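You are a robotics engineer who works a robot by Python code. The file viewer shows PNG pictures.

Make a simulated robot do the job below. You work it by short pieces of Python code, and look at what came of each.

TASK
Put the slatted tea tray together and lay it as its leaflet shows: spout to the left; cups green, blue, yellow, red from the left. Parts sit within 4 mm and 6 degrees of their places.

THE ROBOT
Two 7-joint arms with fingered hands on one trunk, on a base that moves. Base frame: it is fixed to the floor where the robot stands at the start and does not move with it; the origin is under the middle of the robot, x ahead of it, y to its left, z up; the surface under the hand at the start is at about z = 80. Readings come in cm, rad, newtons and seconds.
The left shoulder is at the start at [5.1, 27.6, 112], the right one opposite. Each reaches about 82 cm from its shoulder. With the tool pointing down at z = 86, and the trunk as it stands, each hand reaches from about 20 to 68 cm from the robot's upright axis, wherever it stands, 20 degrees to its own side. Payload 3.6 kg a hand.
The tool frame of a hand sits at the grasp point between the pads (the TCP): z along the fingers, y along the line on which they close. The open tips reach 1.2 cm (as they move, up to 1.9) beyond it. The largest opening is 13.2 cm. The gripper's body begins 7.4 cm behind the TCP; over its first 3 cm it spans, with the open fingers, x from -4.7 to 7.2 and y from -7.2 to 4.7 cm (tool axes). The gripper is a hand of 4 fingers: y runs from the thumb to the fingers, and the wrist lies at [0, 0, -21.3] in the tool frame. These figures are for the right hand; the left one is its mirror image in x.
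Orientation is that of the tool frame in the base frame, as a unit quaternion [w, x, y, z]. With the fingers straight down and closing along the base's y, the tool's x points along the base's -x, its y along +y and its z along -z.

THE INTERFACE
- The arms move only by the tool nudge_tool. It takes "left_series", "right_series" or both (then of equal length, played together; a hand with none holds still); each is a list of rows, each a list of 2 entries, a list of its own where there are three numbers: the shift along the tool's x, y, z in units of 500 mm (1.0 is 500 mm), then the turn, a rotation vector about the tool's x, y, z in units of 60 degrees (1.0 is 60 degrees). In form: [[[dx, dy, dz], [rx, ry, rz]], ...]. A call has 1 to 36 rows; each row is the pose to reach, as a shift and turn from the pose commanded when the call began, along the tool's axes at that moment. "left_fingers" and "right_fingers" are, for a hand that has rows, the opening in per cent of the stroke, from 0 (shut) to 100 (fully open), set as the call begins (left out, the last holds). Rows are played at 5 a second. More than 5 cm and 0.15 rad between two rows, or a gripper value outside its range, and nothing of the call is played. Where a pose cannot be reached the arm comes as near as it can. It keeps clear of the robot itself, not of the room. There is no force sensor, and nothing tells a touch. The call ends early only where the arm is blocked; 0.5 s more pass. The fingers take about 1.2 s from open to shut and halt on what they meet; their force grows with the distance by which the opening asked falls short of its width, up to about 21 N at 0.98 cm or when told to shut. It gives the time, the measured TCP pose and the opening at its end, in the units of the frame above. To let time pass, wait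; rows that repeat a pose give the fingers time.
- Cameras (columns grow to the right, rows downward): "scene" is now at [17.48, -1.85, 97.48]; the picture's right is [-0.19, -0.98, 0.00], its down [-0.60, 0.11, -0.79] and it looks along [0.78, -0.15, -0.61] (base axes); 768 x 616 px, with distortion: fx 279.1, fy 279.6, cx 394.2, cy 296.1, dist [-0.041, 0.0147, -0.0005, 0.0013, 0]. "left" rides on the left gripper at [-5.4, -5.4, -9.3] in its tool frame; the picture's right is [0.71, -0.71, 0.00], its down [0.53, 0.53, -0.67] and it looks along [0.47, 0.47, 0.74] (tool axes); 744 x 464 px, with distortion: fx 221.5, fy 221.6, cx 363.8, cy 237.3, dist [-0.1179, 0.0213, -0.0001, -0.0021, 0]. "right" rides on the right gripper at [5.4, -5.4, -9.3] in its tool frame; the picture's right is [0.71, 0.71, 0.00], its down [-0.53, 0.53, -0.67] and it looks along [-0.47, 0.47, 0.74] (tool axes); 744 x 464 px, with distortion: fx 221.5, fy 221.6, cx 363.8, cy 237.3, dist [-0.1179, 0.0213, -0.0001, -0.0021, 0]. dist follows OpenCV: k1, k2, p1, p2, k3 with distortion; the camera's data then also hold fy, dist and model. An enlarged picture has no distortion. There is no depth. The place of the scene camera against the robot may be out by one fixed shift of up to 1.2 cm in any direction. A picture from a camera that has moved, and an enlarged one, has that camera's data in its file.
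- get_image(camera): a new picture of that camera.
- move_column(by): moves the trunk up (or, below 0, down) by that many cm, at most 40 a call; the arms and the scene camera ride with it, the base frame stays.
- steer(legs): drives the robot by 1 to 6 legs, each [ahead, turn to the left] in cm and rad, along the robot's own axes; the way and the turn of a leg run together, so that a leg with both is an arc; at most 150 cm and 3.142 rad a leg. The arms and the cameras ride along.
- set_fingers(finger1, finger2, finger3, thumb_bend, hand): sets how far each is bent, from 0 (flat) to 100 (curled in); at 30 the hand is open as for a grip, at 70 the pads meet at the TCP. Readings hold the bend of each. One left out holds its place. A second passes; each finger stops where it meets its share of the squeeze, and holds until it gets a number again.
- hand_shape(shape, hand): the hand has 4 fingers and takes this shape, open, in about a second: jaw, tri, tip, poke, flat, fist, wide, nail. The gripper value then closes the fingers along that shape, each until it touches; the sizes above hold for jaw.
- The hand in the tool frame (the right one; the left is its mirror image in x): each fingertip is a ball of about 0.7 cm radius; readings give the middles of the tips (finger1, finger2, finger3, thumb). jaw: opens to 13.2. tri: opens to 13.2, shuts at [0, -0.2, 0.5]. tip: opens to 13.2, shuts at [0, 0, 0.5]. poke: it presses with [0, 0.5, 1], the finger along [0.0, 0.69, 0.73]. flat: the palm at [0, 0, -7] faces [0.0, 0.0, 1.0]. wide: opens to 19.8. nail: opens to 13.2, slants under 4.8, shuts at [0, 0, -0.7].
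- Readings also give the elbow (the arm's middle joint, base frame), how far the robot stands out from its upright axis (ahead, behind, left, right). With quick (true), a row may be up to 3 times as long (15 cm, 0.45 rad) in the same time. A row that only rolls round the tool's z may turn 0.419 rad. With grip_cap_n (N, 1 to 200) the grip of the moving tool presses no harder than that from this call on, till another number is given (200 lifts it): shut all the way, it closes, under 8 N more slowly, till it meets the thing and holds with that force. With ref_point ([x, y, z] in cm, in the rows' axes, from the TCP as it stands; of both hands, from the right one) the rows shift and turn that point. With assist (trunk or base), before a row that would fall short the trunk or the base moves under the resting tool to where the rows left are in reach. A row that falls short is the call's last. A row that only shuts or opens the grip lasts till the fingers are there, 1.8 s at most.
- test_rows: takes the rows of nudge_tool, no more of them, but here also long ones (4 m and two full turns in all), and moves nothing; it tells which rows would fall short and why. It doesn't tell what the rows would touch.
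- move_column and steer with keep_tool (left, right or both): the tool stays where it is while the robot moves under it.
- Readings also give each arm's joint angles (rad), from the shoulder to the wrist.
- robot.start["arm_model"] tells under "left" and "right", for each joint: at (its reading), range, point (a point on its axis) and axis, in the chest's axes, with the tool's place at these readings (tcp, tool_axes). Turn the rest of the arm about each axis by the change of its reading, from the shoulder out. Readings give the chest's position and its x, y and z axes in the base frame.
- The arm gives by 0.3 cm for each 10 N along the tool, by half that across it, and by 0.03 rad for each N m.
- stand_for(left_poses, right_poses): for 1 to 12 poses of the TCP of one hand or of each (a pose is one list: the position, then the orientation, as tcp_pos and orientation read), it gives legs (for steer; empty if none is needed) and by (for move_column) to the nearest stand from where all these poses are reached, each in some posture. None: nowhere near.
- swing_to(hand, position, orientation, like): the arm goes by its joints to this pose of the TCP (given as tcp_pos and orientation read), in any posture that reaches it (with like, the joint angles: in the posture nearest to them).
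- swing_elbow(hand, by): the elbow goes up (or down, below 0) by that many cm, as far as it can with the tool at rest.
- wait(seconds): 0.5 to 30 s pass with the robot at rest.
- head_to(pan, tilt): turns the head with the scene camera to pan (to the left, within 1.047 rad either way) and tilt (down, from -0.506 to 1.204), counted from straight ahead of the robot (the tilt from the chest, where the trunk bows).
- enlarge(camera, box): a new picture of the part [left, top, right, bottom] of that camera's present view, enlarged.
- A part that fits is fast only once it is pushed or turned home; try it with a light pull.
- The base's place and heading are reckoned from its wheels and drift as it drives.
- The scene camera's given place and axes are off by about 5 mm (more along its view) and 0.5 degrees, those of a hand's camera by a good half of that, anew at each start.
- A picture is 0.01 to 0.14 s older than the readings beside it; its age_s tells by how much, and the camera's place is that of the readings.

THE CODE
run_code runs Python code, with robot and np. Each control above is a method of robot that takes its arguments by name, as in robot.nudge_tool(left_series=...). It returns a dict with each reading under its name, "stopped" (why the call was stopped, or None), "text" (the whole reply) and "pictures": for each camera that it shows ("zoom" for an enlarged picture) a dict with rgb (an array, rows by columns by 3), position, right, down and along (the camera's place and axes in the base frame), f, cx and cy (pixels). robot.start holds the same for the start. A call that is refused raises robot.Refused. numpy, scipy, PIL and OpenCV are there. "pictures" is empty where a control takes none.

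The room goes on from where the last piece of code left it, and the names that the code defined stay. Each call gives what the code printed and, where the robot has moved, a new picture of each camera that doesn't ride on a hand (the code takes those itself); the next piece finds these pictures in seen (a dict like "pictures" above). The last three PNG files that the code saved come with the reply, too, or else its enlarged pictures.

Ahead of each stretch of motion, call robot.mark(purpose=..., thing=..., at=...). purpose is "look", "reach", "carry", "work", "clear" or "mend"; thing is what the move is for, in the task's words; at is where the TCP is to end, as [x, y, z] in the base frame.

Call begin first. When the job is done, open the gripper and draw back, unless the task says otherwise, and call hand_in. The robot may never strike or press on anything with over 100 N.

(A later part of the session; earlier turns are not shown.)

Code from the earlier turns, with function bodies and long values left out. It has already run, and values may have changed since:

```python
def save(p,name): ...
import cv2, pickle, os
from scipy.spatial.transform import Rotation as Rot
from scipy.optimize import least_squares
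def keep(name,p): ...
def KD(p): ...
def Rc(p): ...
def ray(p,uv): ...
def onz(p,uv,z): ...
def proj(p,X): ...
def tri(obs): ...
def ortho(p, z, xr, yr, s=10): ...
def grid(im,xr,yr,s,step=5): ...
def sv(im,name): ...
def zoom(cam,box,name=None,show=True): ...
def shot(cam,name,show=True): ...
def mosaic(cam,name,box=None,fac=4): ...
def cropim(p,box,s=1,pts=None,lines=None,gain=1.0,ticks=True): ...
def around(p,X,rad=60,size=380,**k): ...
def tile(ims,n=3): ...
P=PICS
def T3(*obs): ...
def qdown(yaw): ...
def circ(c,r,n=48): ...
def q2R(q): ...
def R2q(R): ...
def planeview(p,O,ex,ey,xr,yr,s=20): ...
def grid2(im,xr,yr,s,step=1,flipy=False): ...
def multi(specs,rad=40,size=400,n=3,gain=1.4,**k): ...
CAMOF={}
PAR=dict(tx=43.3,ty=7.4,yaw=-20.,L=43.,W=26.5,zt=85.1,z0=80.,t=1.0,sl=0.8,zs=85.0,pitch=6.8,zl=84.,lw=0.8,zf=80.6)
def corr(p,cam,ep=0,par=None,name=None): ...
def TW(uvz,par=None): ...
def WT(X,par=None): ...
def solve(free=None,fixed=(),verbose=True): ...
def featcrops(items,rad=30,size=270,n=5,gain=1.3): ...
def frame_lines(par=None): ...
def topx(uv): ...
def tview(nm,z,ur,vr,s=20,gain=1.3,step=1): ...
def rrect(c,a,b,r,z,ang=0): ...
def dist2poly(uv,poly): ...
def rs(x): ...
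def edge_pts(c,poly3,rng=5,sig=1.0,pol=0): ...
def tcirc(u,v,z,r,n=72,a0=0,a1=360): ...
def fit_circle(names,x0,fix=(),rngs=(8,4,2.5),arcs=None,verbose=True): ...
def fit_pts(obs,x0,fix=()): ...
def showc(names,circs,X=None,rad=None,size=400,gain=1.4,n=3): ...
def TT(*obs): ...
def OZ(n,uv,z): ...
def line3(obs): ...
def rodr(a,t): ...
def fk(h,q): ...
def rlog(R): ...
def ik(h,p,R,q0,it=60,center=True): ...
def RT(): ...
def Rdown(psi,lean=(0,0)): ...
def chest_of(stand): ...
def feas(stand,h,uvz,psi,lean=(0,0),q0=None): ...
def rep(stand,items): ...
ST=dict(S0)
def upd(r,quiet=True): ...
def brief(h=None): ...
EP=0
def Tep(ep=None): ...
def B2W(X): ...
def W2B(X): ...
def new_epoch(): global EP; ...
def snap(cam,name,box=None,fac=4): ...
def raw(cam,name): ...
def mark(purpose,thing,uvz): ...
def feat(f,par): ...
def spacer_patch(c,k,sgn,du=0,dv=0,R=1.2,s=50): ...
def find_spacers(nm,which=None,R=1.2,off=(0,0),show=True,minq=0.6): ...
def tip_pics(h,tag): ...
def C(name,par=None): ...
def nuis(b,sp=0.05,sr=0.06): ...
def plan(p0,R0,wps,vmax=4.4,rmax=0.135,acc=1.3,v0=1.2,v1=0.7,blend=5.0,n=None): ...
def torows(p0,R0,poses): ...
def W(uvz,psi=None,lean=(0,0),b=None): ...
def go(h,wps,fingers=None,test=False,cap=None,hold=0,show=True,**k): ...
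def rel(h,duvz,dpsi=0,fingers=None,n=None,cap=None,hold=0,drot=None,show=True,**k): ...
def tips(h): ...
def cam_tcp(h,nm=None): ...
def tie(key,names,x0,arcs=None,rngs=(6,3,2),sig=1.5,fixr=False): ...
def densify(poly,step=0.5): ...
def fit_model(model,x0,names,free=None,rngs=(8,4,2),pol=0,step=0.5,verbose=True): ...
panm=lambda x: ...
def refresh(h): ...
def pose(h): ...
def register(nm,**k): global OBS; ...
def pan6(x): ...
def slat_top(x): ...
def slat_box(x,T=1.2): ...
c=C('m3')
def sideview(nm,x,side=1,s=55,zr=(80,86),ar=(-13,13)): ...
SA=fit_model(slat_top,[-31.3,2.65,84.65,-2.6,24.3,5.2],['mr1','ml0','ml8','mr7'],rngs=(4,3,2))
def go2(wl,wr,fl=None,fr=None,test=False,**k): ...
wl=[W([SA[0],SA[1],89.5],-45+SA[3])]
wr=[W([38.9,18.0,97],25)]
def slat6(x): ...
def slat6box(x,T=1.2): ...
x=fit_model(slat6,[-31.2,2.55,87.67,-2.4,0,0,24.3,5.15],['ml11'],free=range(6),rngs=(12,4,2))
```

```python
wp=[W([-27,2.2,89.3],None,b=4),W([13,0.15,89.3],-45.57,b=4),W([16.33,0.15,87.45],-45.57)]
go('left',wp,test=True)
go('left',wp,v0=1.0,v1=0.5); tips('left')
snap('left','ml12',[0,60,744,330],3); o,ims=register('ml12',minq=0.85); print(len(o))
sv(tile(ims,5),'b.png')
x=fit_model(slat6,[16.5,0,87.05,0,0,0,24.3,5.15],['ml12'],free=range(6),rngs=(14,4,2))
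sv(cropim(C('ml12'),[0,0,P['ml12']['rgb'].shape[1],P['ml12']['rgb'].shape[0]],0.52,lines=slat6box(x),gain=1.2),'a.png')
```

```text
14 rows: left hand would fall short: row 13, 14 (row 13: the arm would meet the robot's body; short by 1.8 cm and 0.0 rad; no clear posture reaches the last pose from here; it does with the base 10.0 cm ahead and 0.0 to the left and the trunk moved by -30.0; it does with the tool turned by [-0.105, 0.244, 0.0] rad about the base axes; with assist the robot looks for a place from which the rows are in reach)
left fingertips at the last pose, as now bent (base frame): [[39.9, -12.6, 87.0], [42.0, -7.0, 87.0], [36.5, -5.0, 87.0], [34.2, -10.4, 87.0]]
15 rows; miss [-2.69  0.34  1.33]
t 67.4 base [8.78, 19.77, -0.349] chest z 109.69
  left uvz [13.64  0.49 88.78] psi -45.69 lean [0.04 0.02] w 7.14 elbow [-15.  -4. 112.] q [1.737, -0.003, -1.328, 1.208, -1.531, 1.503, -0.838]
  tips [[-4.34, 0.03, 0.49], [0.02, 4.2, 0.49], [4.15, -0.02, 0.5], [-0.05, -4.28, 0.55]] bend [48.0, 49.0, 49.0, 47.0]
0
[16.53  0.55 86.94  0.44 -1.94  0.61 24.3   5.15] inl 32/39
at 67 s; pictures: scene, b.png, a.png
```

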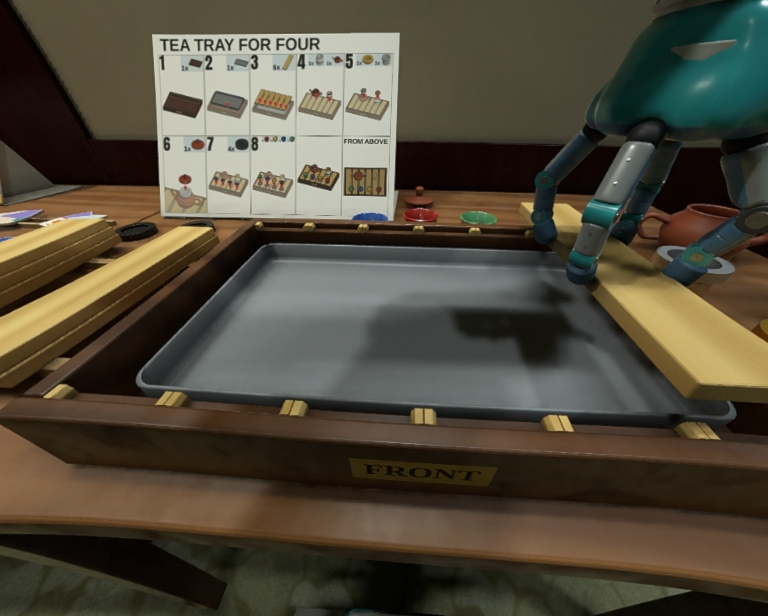

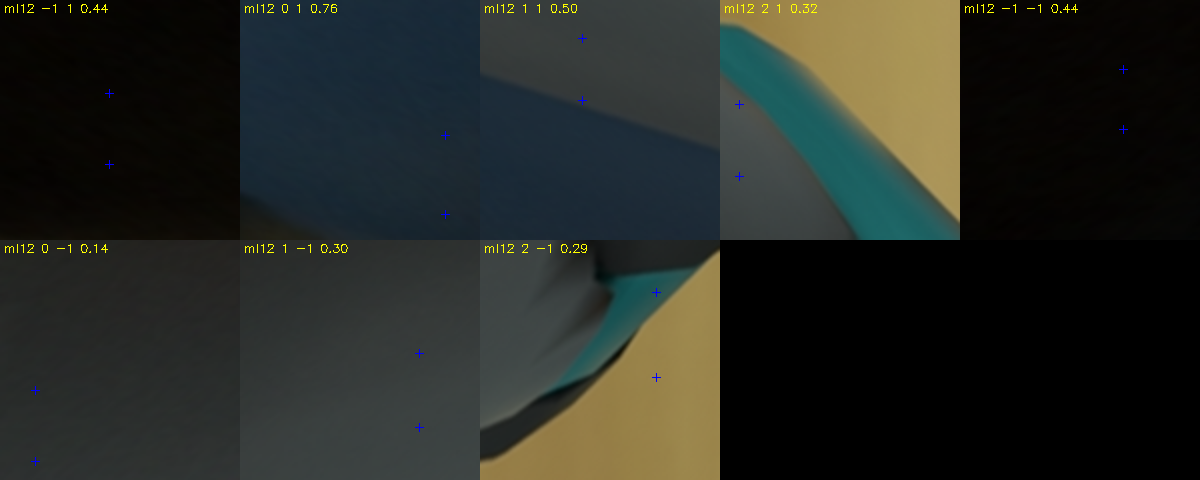

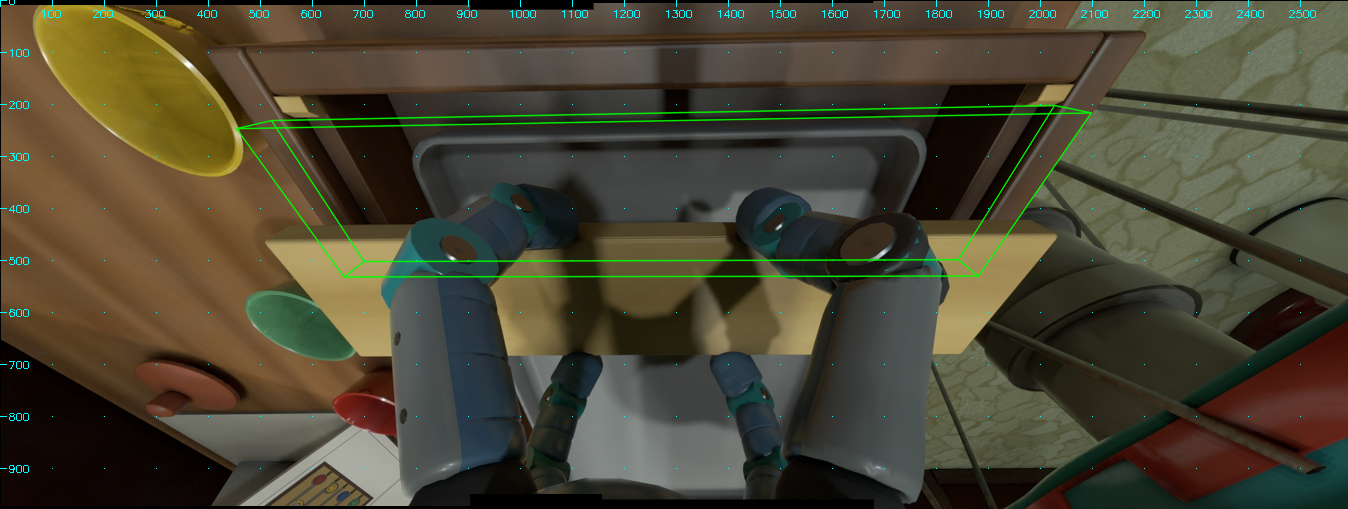

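```python
_go0=go
def go(h,wps,test=False,**k):
    kk={a:b for a,b in k.items() if a not in('fingers','cap','hold','show')}
    p0,R0=pose(h); rows=torows(p0,R0,plan(p0,R0,wps,**kk))
    r=robot.test_rows(**{h+'_series':rows}); ok='every row is in reach' in r['text']
    if test or not ok: print(len(rows),'rows:',r['text'].split('\n')[0])
    if test: return ok
    if not ok: raise RuntimeError('not in reach')
    return _go0(h,wps,**k)
def reg_base(tag,hands=()):
    snap('scene','m'+tag,[0,150,768,480],3); o,i=register('m'+tag,R=1.5,minq=0.9); print('scene marks',len(o))
    for h in hands:
        n='m'+h[0]+tag; snap(h,n,[0,0,744,340],3); o,i2=register(n,R=1.5,minq=0.9); print(h,'marks',len(o)); i+=i2
    solve(free=['e%d_%s'%(EP,k) for k in 'xya']+[k for k in PAR if k.startswith('P') and CAMOF[k[1:-2]][1]==EP])
    print('stand',WT(B2W(list(ST['robot x, y, heading'][:2])+[0])),np.degrees(ST['robot x, y, heading'][2])+PAR['e%d_a'%EP]-PAR['yaw'])
    return i
mark('carry','slat',[16.33,0.15,87.45])
r=upd(robot.steer(legs=[[0.,-0.16]])); new_epoch()
ims=reg_base('13'); brief()
wp=[W([16.33,0.15,87.45],-45.57)]
go('left',wp+[W([16.6,0,86],-45.57)],test=True)
```

```text
scene marks 20
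cost 12.943667884072497 n 208
e3_x=-0.41(0.05), e3_y=0.51(0.06), e3_a=0.27(0.07)
stand [ -0.593 -37.339   0.   ] -8.46488013934091
t 69.0 base [9.12, 20.54, -0.51] chest z 109.68
  left uvz [18.38 -2.35 88.88] psi -54.52 lean [-0.   -0.07] w 7.14 elbow [-10.  -2. 112.] q [1.735, 0.0, -1.33, 1.211, -1.531, 1.503, -0.838]
  right uvz [46.18 11.26 97.15] psi 15.95 lean [0.01 0.06] w 11.5 elbow [ 52. -17. 114.] q [1.382, 1.141, -1.042, 1.286, 1.593, -1.737, -1.545]
4 rows: every row is in reach
at 69 s; pictures: scene, 434_zoom.png, 435_zoom.png, 436_zoom.png
```

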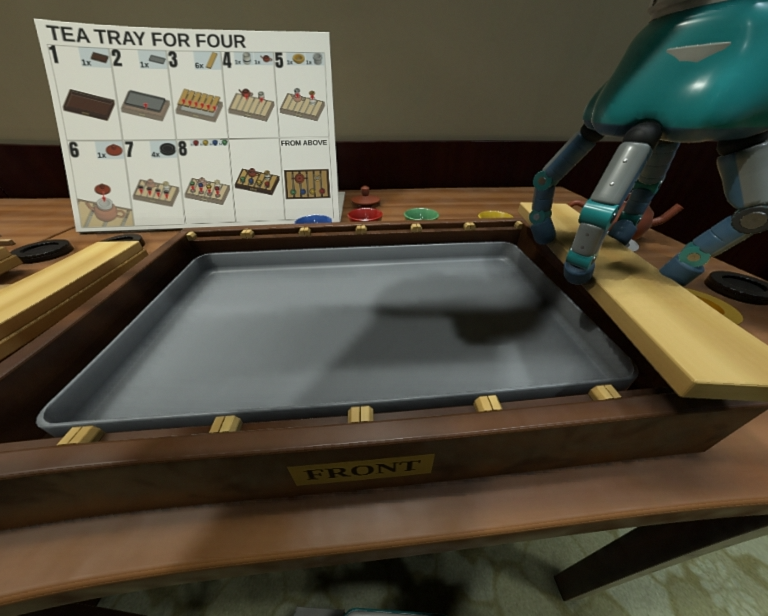

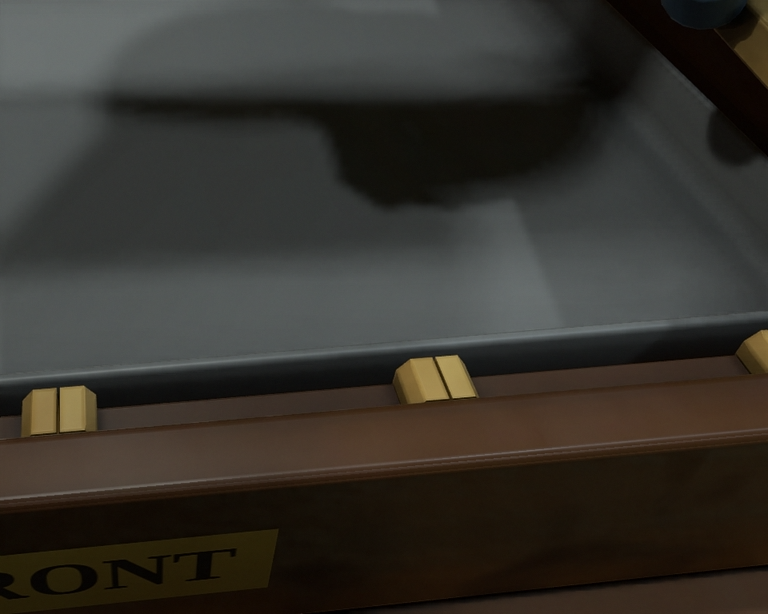

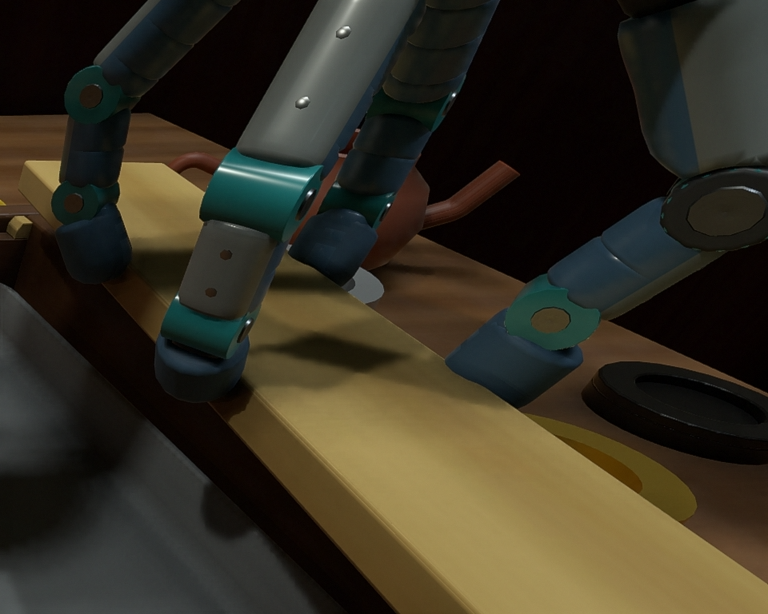

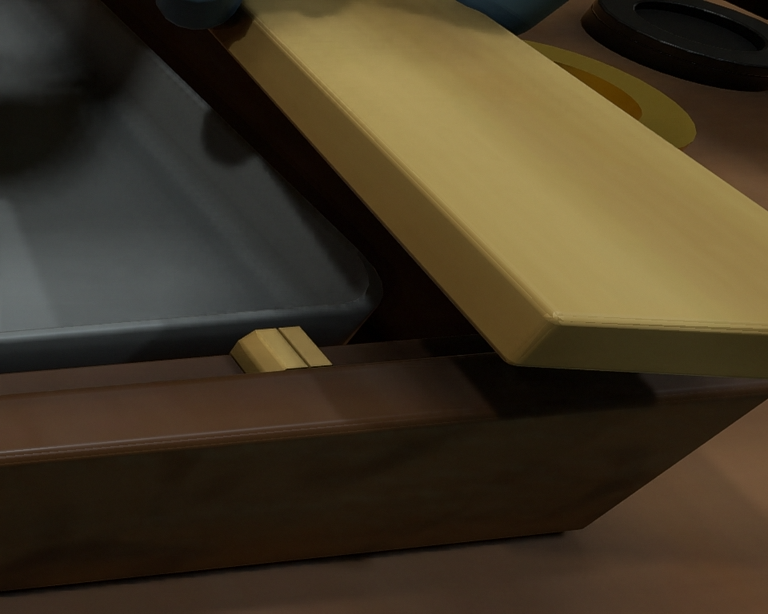

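```python
go('left',[W([16.33,0.15,87.45],-45.57)],v1=0.5)
def tray_lines(x,ks,side_wall=None):
    """frame edges near a slot; x = du,dv,dz,yaw,pitch,roll of the frame as this picture sees it"""
    g=PAR; vi=g['W']/2-g['t']; Ls=[]
    for k in ks:
        u=k*g['pitch']; ua,ub=u-0.425,u+0.425
        if k==3: ub=u-0.03
        if k==-3: ua=u+0.03
        for s in(1,-1):
            v0,v1=s*(vi-g['sl']),s*(vi+0.02); z=g['zs']
            for uu in(ua,ub): Ls.append([[uu,v0+s*.1,z],[uu,v1-s*.1,z]])
            for vv in(v0,v1): Ls.append([[ua+.06,vv,z],[ub-.06,vv,z]])
    R=Rot.from_euler('zxy',x[3:6],degrees=True).as_matrix(); c=np.array([np.mean(ks)*g['pitch'],0,g['zs']])
    return [TW((np.array(L)-c)@R.T+c+x[:3]) for L in Ls]
def endviews(nm,uc,lines,z=None,s=75,du=(-4,5),dv=1.6,gain=1.4):
    c=C(nm); ims=[]; z=z or PAR['zs']
    for sg in(1,-1):
        ur=(uc+du[0],uc+du[1]); vr=(sg*12.2-dv,sg*12.2+dv); im=tview(c,z,ur,vr,s,gain=gain,step=1)
        for L in lines:
            Q=WT(onz(c,proj(c,np.array(L)),z)); px=np.c_[(Q[:,0]-ur[0])*s,(vr[1]-Q[:,1])*s]
            cv2.polylines(im,[np.round(px*16).astype('i4').reshape(-1,1,2)],False,(0,255,0),1,cv2.LINE_AA,4)
        ims.append(im)
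    return np.vstack(ims)
snap('left','ml14',[60,60,670,280],4); nuis('ml14')
x=fit_model(slat6,[16.5,0,87.05,0,0,0,24.3,5.15],['ml14'],free=range(6),rngs=(16,5,2))
Ls=slat6box(x)[:2]+tray_lines(np.zeros(6),[3])
sv(cropim(C('ml14'),[0,0,P['ml14']['rgb'].shape[1],P['ml14']['rgb'].shape[0]],0.46,lines=Ls,gain=1.2),'a.png')
sv(endviews('ml14',16.5,Ls,s=130,du=(-4,5.5)),'b.png')
```

```text
4 rows; miss [ 0.09  0.12 -0.04]
t 70.3 base [9.12, 20.54, -0.51] chest z 109.68
  left uvz [16.42  0.27 87.41] psi -45.64 lean [-0.05  0.23] w 7.14 elbow [-12.  -1. 112.] q [1.691, 0.061, -1.354, 1.227, -1.543, 1.482, -0.738]
[16.56  0.13 87.03 -0.15 -0.58  0.01 24.3   5.15] inl 72/73
at 70 s; pictures: scene, a.png, b.png
```

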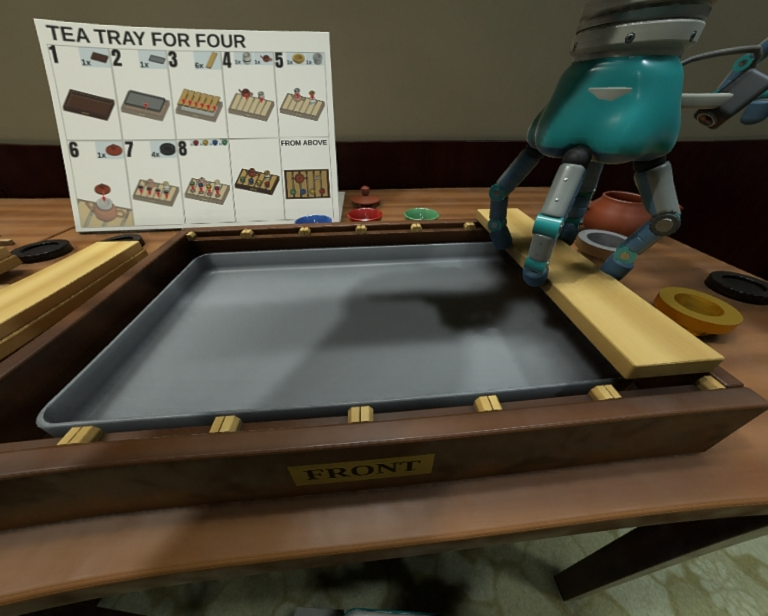

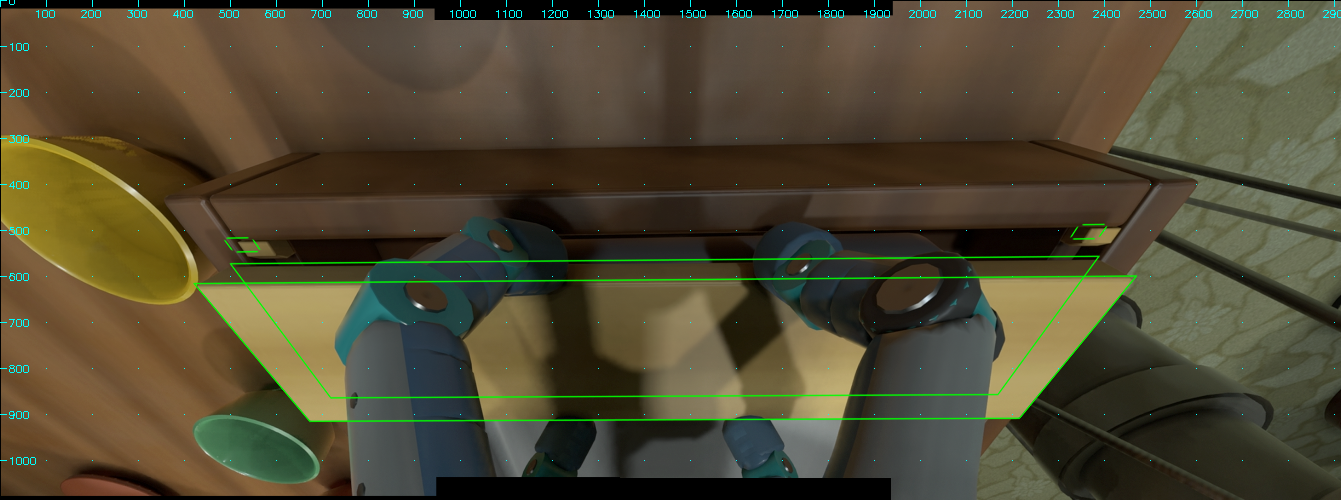

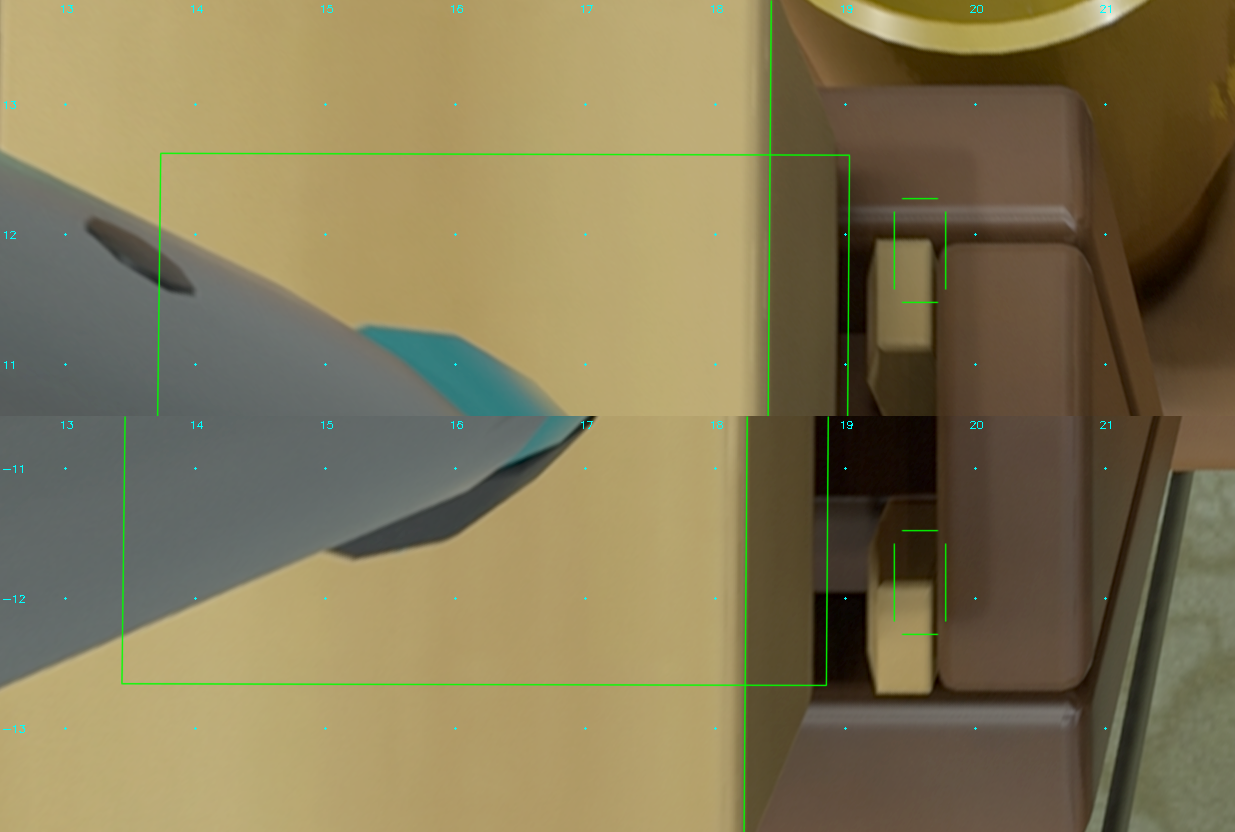

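```python
def shifted(c,d):
    q=dict(c); q['position']=c['position']+RT()@d[:3]
    R=Rc(c)@Rot.from_rotvec(RT()@np.radians(d[3:6])).as_matrix().T; q['right'],q['down'],q['along']=R; return q
def collect(c,Ls,rng,step=0.5):
    E=[]
    for i,L in enumerate(Ls):
        n=np.linalg.norm(np.diff(L,axis=0),axis=1).sum(); Ld=densify(L,min(step,n/4.01)); Ld=Ld[(Ld-c['position'])@c['along']>1]
        if len(Ld)<3: continue
        e=edge_pts(c,Ld,rng)
        if e: E.append((i,np.array([a[1] for a in e])))
    return E
def linedist(uv,l):
    d=l[-1]-l[0]; d=d/np.linalg.norm(d); return (uv-l[0])@np.array([-d[1],d[0]])
def reg_cam(nm,Ls,d0=None,rngs=(10,5,2.5),sp=0.25,sr=0.15):
    c0=C(nm); d=np.zeros(6) if d0 is None else np.array(d0,float)
    for rng in rngs:
        E=collect(shifted(c0,d),Ls,rng)
        def rs(y):
            c=shifted(c0,y); return np.concatenate([linedist(uv,proj(c,Ls[i]))/2 for i,uv in E]+[y[:3]/sp,y[3:]/sr])
        r=least_squares(rs,d,loss='soft_l1',f_scale=1.0); d=r.x
    print(nm,'camera offset',np.round(d,2),'inl %d/%d'%((np.abs(r.fun[:-6])<1).sum(),len(r.fun)-6))
    return shifted(c0,d),d
ch,dch=reg_cam('ml14',tray_lines(np.zeros(6),[3]),d0=[0.12,0.38,-0.05,0,0,0],rngs=(6,4,3))
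xh=fit_model(slat6,x+np.r_[dch[:3],0,0,0,0,0],[ch],free=range(6),rngs=(6,3,2))
snap('scene','m14',[440,190,768,430],4); o,i=register('m14',minq=0.9); print(len(o))
solve(free=['Pm14_'+k for k in 'xyzabc'],verbose=False); print([round(PAR['Pm14_'+k],2) for k in 'xyzabc'])
xs=fit_model(slat6,xh,['m14'],free=range(6),rngs=(10,5,2))
xj=fit_model(slat6,xh,[ch,'m14'],free=range(6),rngs=(8,4,2))
c=C('m14'); sv(cropim(c,[0,0,c['rgb'].shape[1],c['rgb'].shape[0]],0.95,lines=slat6box(xh)+tray_lines(np.zeros(6),[2,3]),gain=1.2),'a.png')
```

```text
ml14 camera offset [ 0.1   0.36 -0.04  0.04 -0.02 -0.02] inl 32/39
Traceback (most recent call last):
  File "code49", line 25, in <module>
    xh=fit_model(slat6,x+np.r_[dch[:3],0,0,0,0,0],[ch],free=range(6),rngs=(6,3,2))
  File "code28", line 11, in fit_model
    x=np.array(x0,float); fr=list(range(len(x))) if free is None else list(free); cs={n:(C(n) if isinstance(n,str) else n) for n in names}
                                                                                      ^^^^^^^^^^^^^^^^^^^^^^^^^^^^^^^^^^^
TypeError: unhashable type: 'dict'
at 70 s; pictures: none, as the robot has not moved
```

```python
def fit_model(model,x0,cams,free=None,rngs=(8,4,2),step=0.5,verbose=True,prior=None):
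    x=np.array(x0,float); fr=list(range(len(x))) if free is None else list(free); cs=[C(n) if isinstance(n,str) else n for n in cams]
    for rng in rngs:
        Ls=model(x); E=[(c,i,uv) for c in cs for i,uv in collect(c,Ls,rng,step)]
        def rs(y):
            z=x.copy(); z[fr]=y; Ls=model(z)
            out=[linedist(uv,proj(c,Ls[i])) if len(Ls[i])==2 else dist2poly(uv,proj(c,Ls[i])) for c,i,uv in E]
            if prior: out.append([(z[k]-m)/s for k,(m,s) in prior.items()])
            return np.concatenate(out)
        r=least_squares(rs,x[fr],loss='cauchy',f_scale=max(rng/4,0.7)); x[fr]=r.x
    if verbose: print(np.round(x,2),'inl %d/%d'%((np.abs(r.fun)<1).sum(),len(r.fun)))
    return x
xh=fit_model(slat6,x+np.r_[dch[:3],0,0,0,0,0],[ch],free=range(6),rngs=(6,3,2))
snap('scene','m14',[440,190,768,430],4); o,i=register('m14',minq=0.9); print(len(o))
solve(free=['Pm14_'+k for k in 'xyzabc'],verbose=False); print([round(PAR['Pm14_'+k],2) for k in 'xyzabc'])
xs=fit_model(slat6,xh,['m14'],free=range(6),rngs=(10,5,2))
xj=fit_model(slat6,xh,[ch,'m14'],free=range(6),rngs=(8,4,2))
c=C('m14'); sv(cropim(c,[0,0,c['rgb'].shape[1],c['rgb'].shape[0]],0.9,lines=slat6box(xh)+tray_lines(np.zeros(6),[2,3]),gain=1.2),'a.png')
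```

```text
[16.66  0.5  86.98 -0.16 -0.55 -0.01 24.3   5.15] inl 69/72
6
[0.01, -0.01, -0.0, -0.0, -0.0, -0.0]
[16.44  0.35 87.07 -0.24 -0.64 -0.63 24.3   5.15] inl 71/83
[16.66  0.49 86.98 -0.19 -0.49  0.05 24.3   5.15] inl 128/149
at 70 s; pictures: a.png
```

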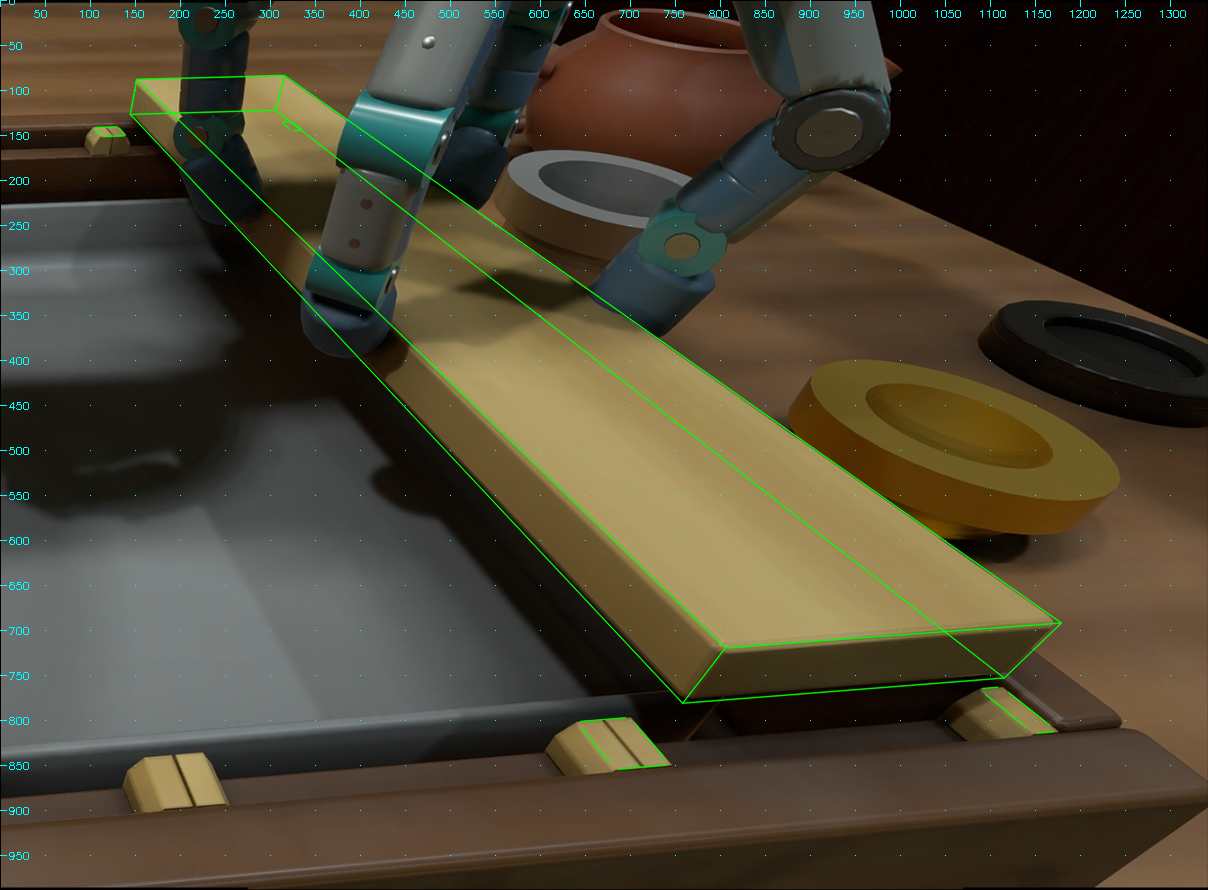

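```python
SN=[14]
def measure_slat(uc,ks,x0,d0,scene=True,show=True):
    SN[0]+=1; n='ml%d'%SN[0]; snap('left',n,[60,80,670,260],4)
    x=fit_model(slat6,x0-np.r_[d0[:3],0,0,0,0,0],[n],free=range(6),rngs=(16,5,2),verbose=False)
    ch,d=reg_cam(n,tray_lines(np.zeros(6),ks),d0=d0,rngs=(12,6,3))
    x=fit_model(slat6,x+np.r_[d[:3],0,0,0,0,0],[ch],free=range(6),rngs=(5,3,2))
    if show:
        Ls=slat6box(x)[:2]+tray_lines(np.zeros(6),ks)
        sv(cropim(ch,[250,0,ch['rgb'].shape[1]-250,ch['rgb'].shape[0]],0.5,lines=Ls,gain=1.3),'a.png')
    return x,d,ch
rel('left',[-0.12,-0.47,-0.2],drot=[0.5,0,0.18],n=2)
x,dch,ch=measure_slat(16.5,[3],np.array([16.5,0,86.8,0,0,0,24.3,5.15]),dch)
```

```text
2 rows; miss [-0.06 -0.08 -0.15]
t 71.4 base [9.12, 20.55, -0.51] chest z 109.68
  left uvz [16.24 -0.28 87.06] psi -45.67 lean [ 0.02 -0.27] w 7.14 elbow [-13.  -1. 111.] q [1.689, 0.063, -1.361, 1.258, -1.553, 1.475, -0.709]
ml15 camera offset [ 0.15  0.3   0.07 -0.02 -0.02 -0.03] inl 30/34
[16.58 -0.06 86.76 -0.12 -0.22  0.26 24.3   5.15] inl 69/75
at 71 s; pictures: scene, a.png
```

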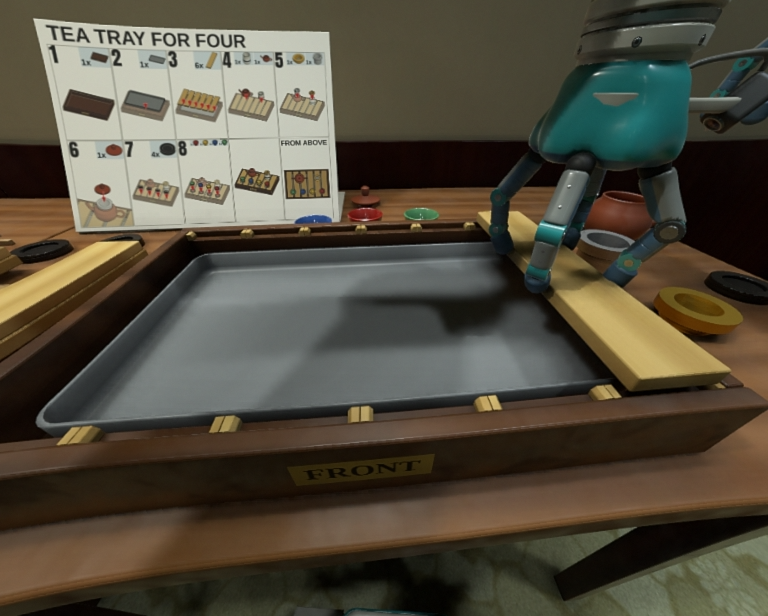

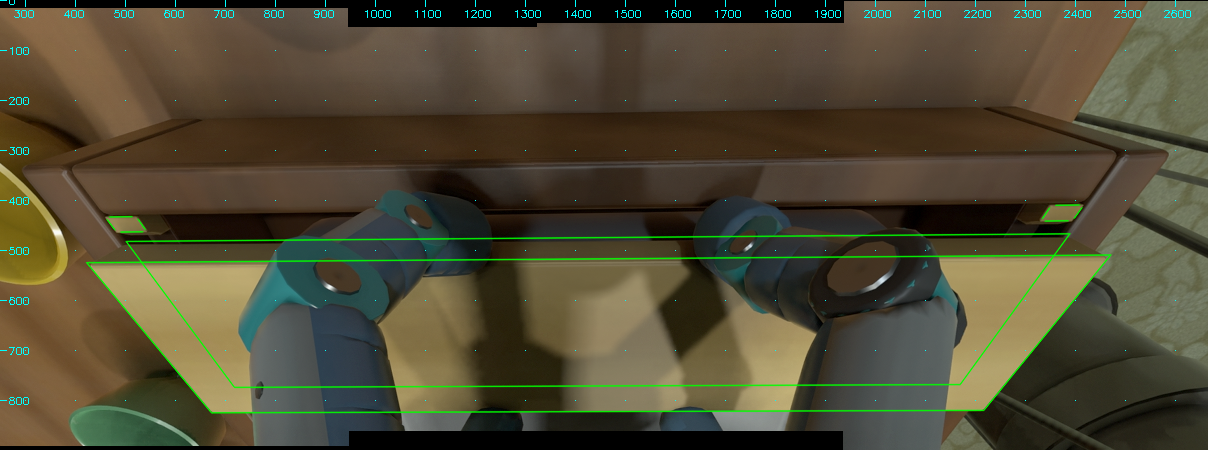

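```python
rel('left',[-0.05,0.05,-0.62],drot=[0.1,0,0.1],n=3); tips('left')
x,dch,ch=measure_slat(16.5,[3],np.array([16.5,0,86.15,0,0,0,24.3,5.15]),dch)
z=zoom('scene',[580,320,768,440],'z1')
```

```text
3 rows; miss [-0.1  -0.01  0.1 ]
t 72.6 base [9.12, 20.55, -0.51] chest z 109.68
  left uvz [16.1  -0.25 86.54] psi -45.19 lean [-0.18 -0.62] w 7.14 elbow [-13.  -1. 111.] q [1.682, 0.065, -1.372, 1.265, -1.564, 1.464, -0.695]
  tips [[-4.34, 0.03, 0.49], [0.02, 4.2, 0.49], [4.15, -0.02, 0.5], [-0.05, -4.28, 0.55]] bend [48.0, 49.0, 49.0, 47.0]
ml16 camera offset [ 0.26  0.38  0.08  0.1  -0.02 -0.01] inl 30/40
[16.49  0.02 86.25  0.32  0.27  0.15 24.3   5.15] inl 68/74
at 73 s; pictures: scene, a.png, z1.png
```

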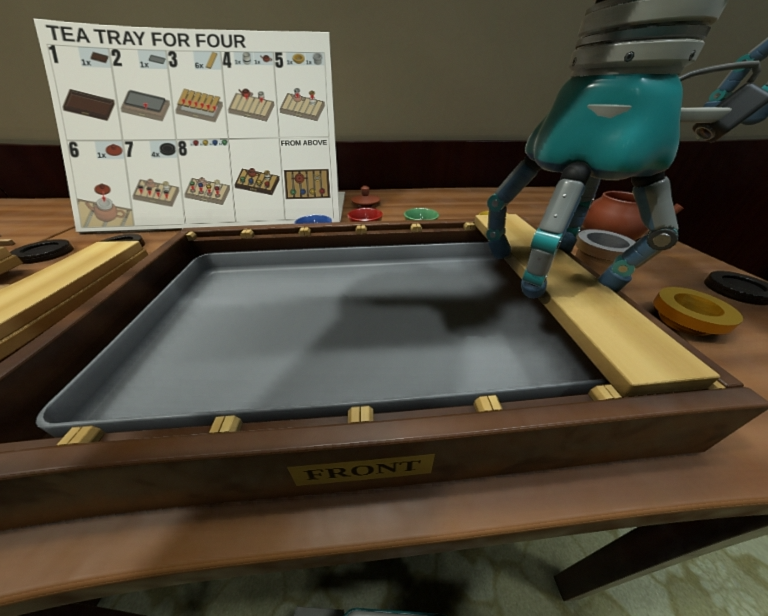

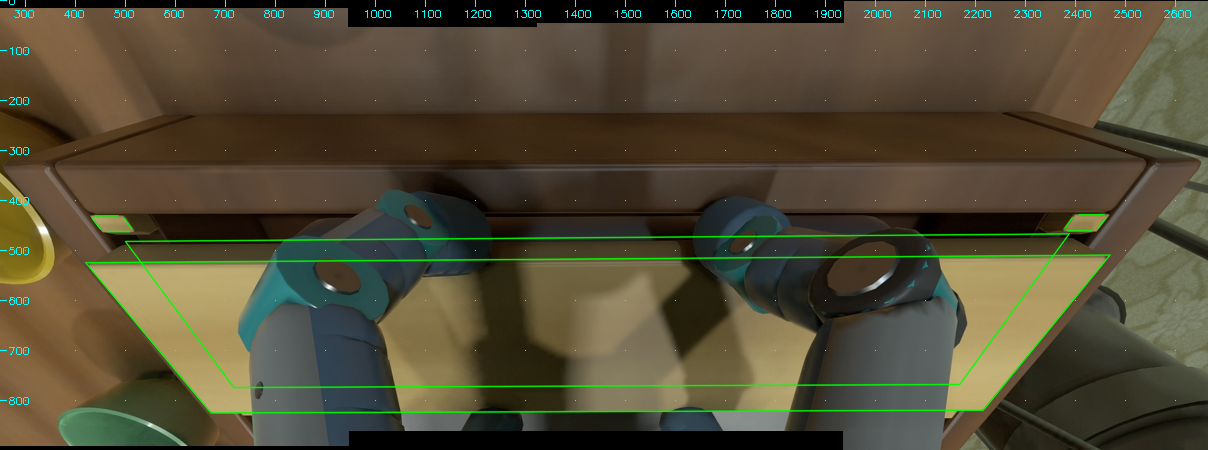

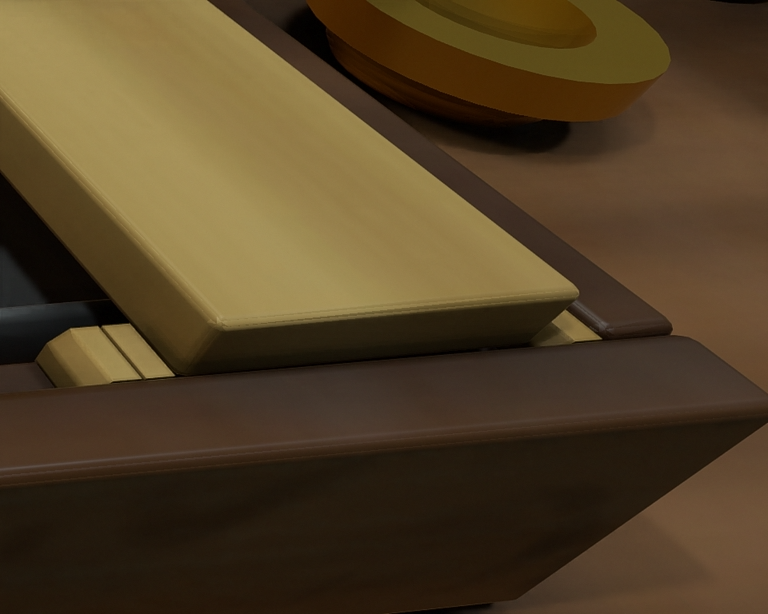

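```python
mark('clear','slat',[16.3,-0.2,89.5])
rel('left',[0,0,0.05],fingers=64,n=1); tips('left')
x,dch,ch=measure_slat(16.5,[3],np.array([16.5,0,85.92,0,0,0,24.3,5.15]),dch)
z=zoom('scene',[580,320,768,440],'z1')
A2=fit_model(slat_top,[-31.15,2.7,83.45,-2.6,24.3,5.15],['ml11','m13'],free=[0,1,2,3],rngs=(10,5,2))
sv(tile([cropim(C('ml11'),[500,100,2100,600],0.42,lines=slat_box(A2)[:1]),cropim(C('m13'),[0,200,600,700],0.8,lines=slat_box(A2)[:1])],2),'b.png')
```

```text
1 rows; miss [ 0.03 -0.09  0.09]
t 74.1 base [9.12, 20.55, -0.51] chest z 109.69
  left uvz [16.13 -0.33 86.68] psi -45.11 lean [ 0.03 -0.66] w 8.33 elbow [-13.  -1. 111.] q [1.682, 0.066, -1.372, 1.271, -1.566, 1.466, -0.691]
  tips [[-4.55, -0.05, 0.52], [0.03, 4.85, 0.58], [4.91, -0.06, 0.47], [0.02, -4.88, 0.47]] bend [47.0, 44.0, 44.0, 45.0]
ml17 camera offset [ 0.12  0.47 -0.05 -0.02 -0.02 -0.1 ] inl 33/33
[16.42  0.02 86.16  0.25  1.1  -1.28 24.3   5.15] inl 68/72
[-31.2    2.66  83.4   -2.61  24.3    5.15] inl 74/81
at 74 s; pictures: scene, a.png, z1.png, b.png
```

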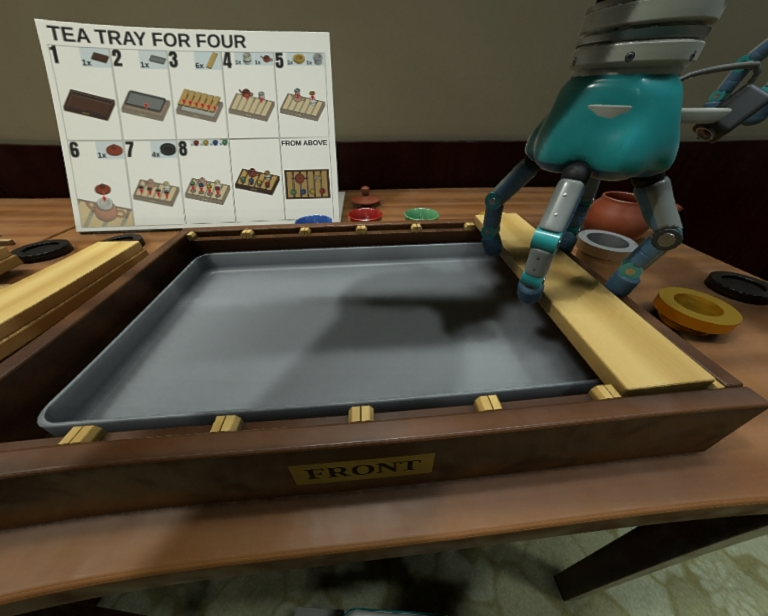

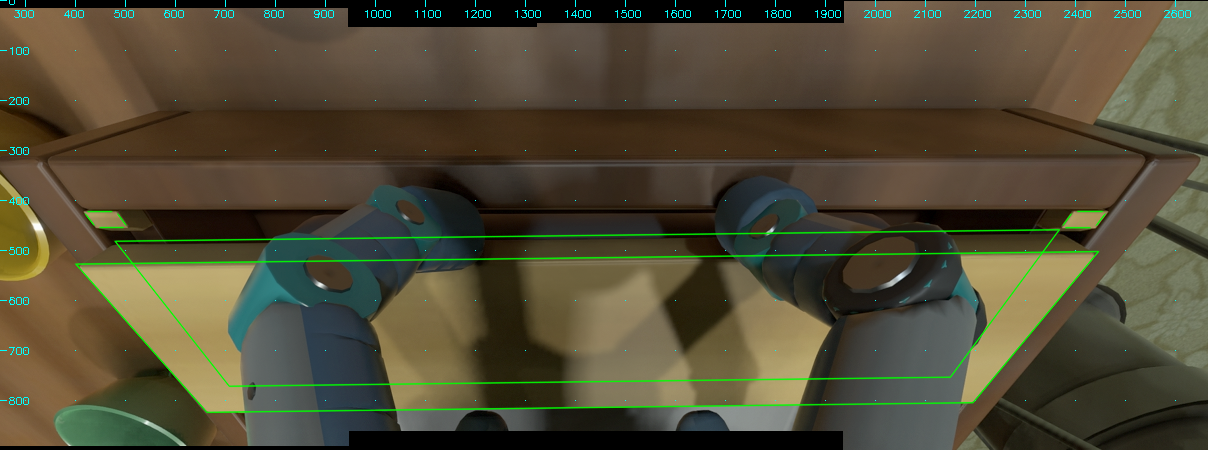

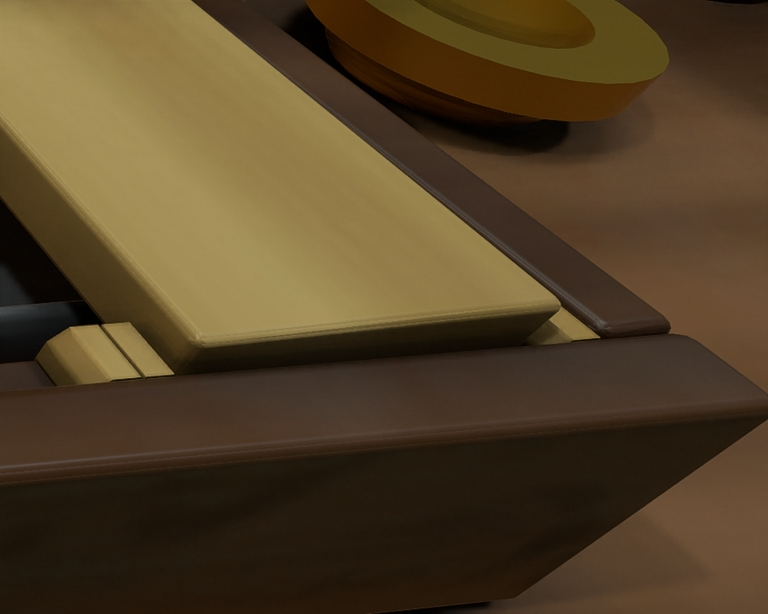

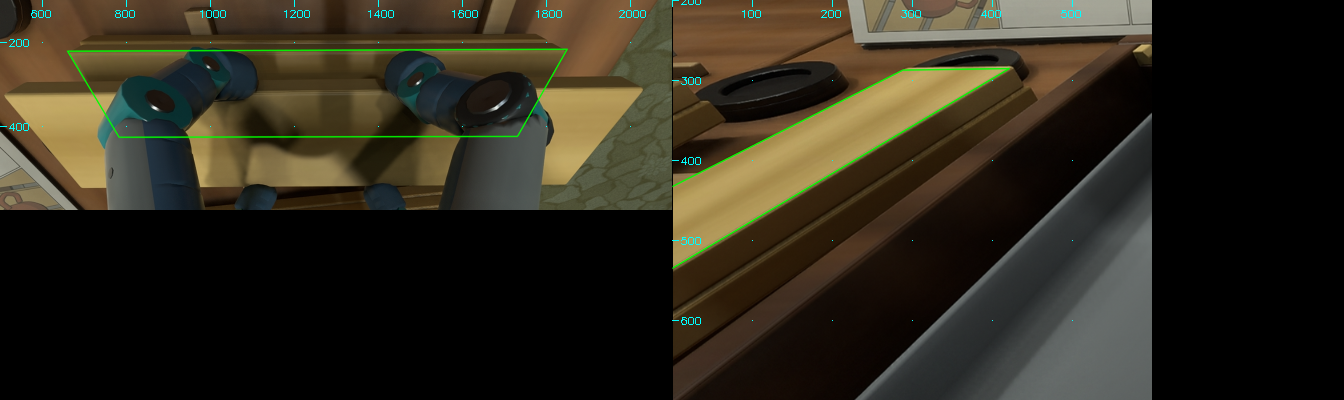

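```python
rel('left',[0,0,2.0],fingers=71,v0=0.5); tips('left')
x,dch,ch=measure_slat(16.5,[3],np.array([16.5,0,85.92,0,0,0,24.3,5.15]),dch)
z=zoom('scene',[440,200,560,280],'z1')
```

```text
2 rows; miss [ 0.08  0.16 -0.12]
t 75.1 base [9.12, 20.55, -0.51] chest z 109.68
  left uvz [16.2  -0.17 88.56] psi -45.14 lean [-0.03 -0.62] w 9.41 elbow [-12.  -1. 112.] q [1.714, 0.075, -1.346, 1.267, -1.539, 1.494, -0.696]
  tips [[-5.44, -0.03, 0.52], [-0.08, 5.22, 0.52], [5.28, -0.01, 0.45], [-0.03, -5.39, 0.55]] bend [41.0, 42.0, 42.0, 41.0]
ml18 camera offset [ 0.24  0.38  0.01  0.02 -0.02 -0.1 ] inl 39/40
[16.46  0.07 85.81 -0.03 -0.16 -0.62 24.3   5.15] inl 68/71
at 75 s; pictures: scene, a.png, z1.png
```

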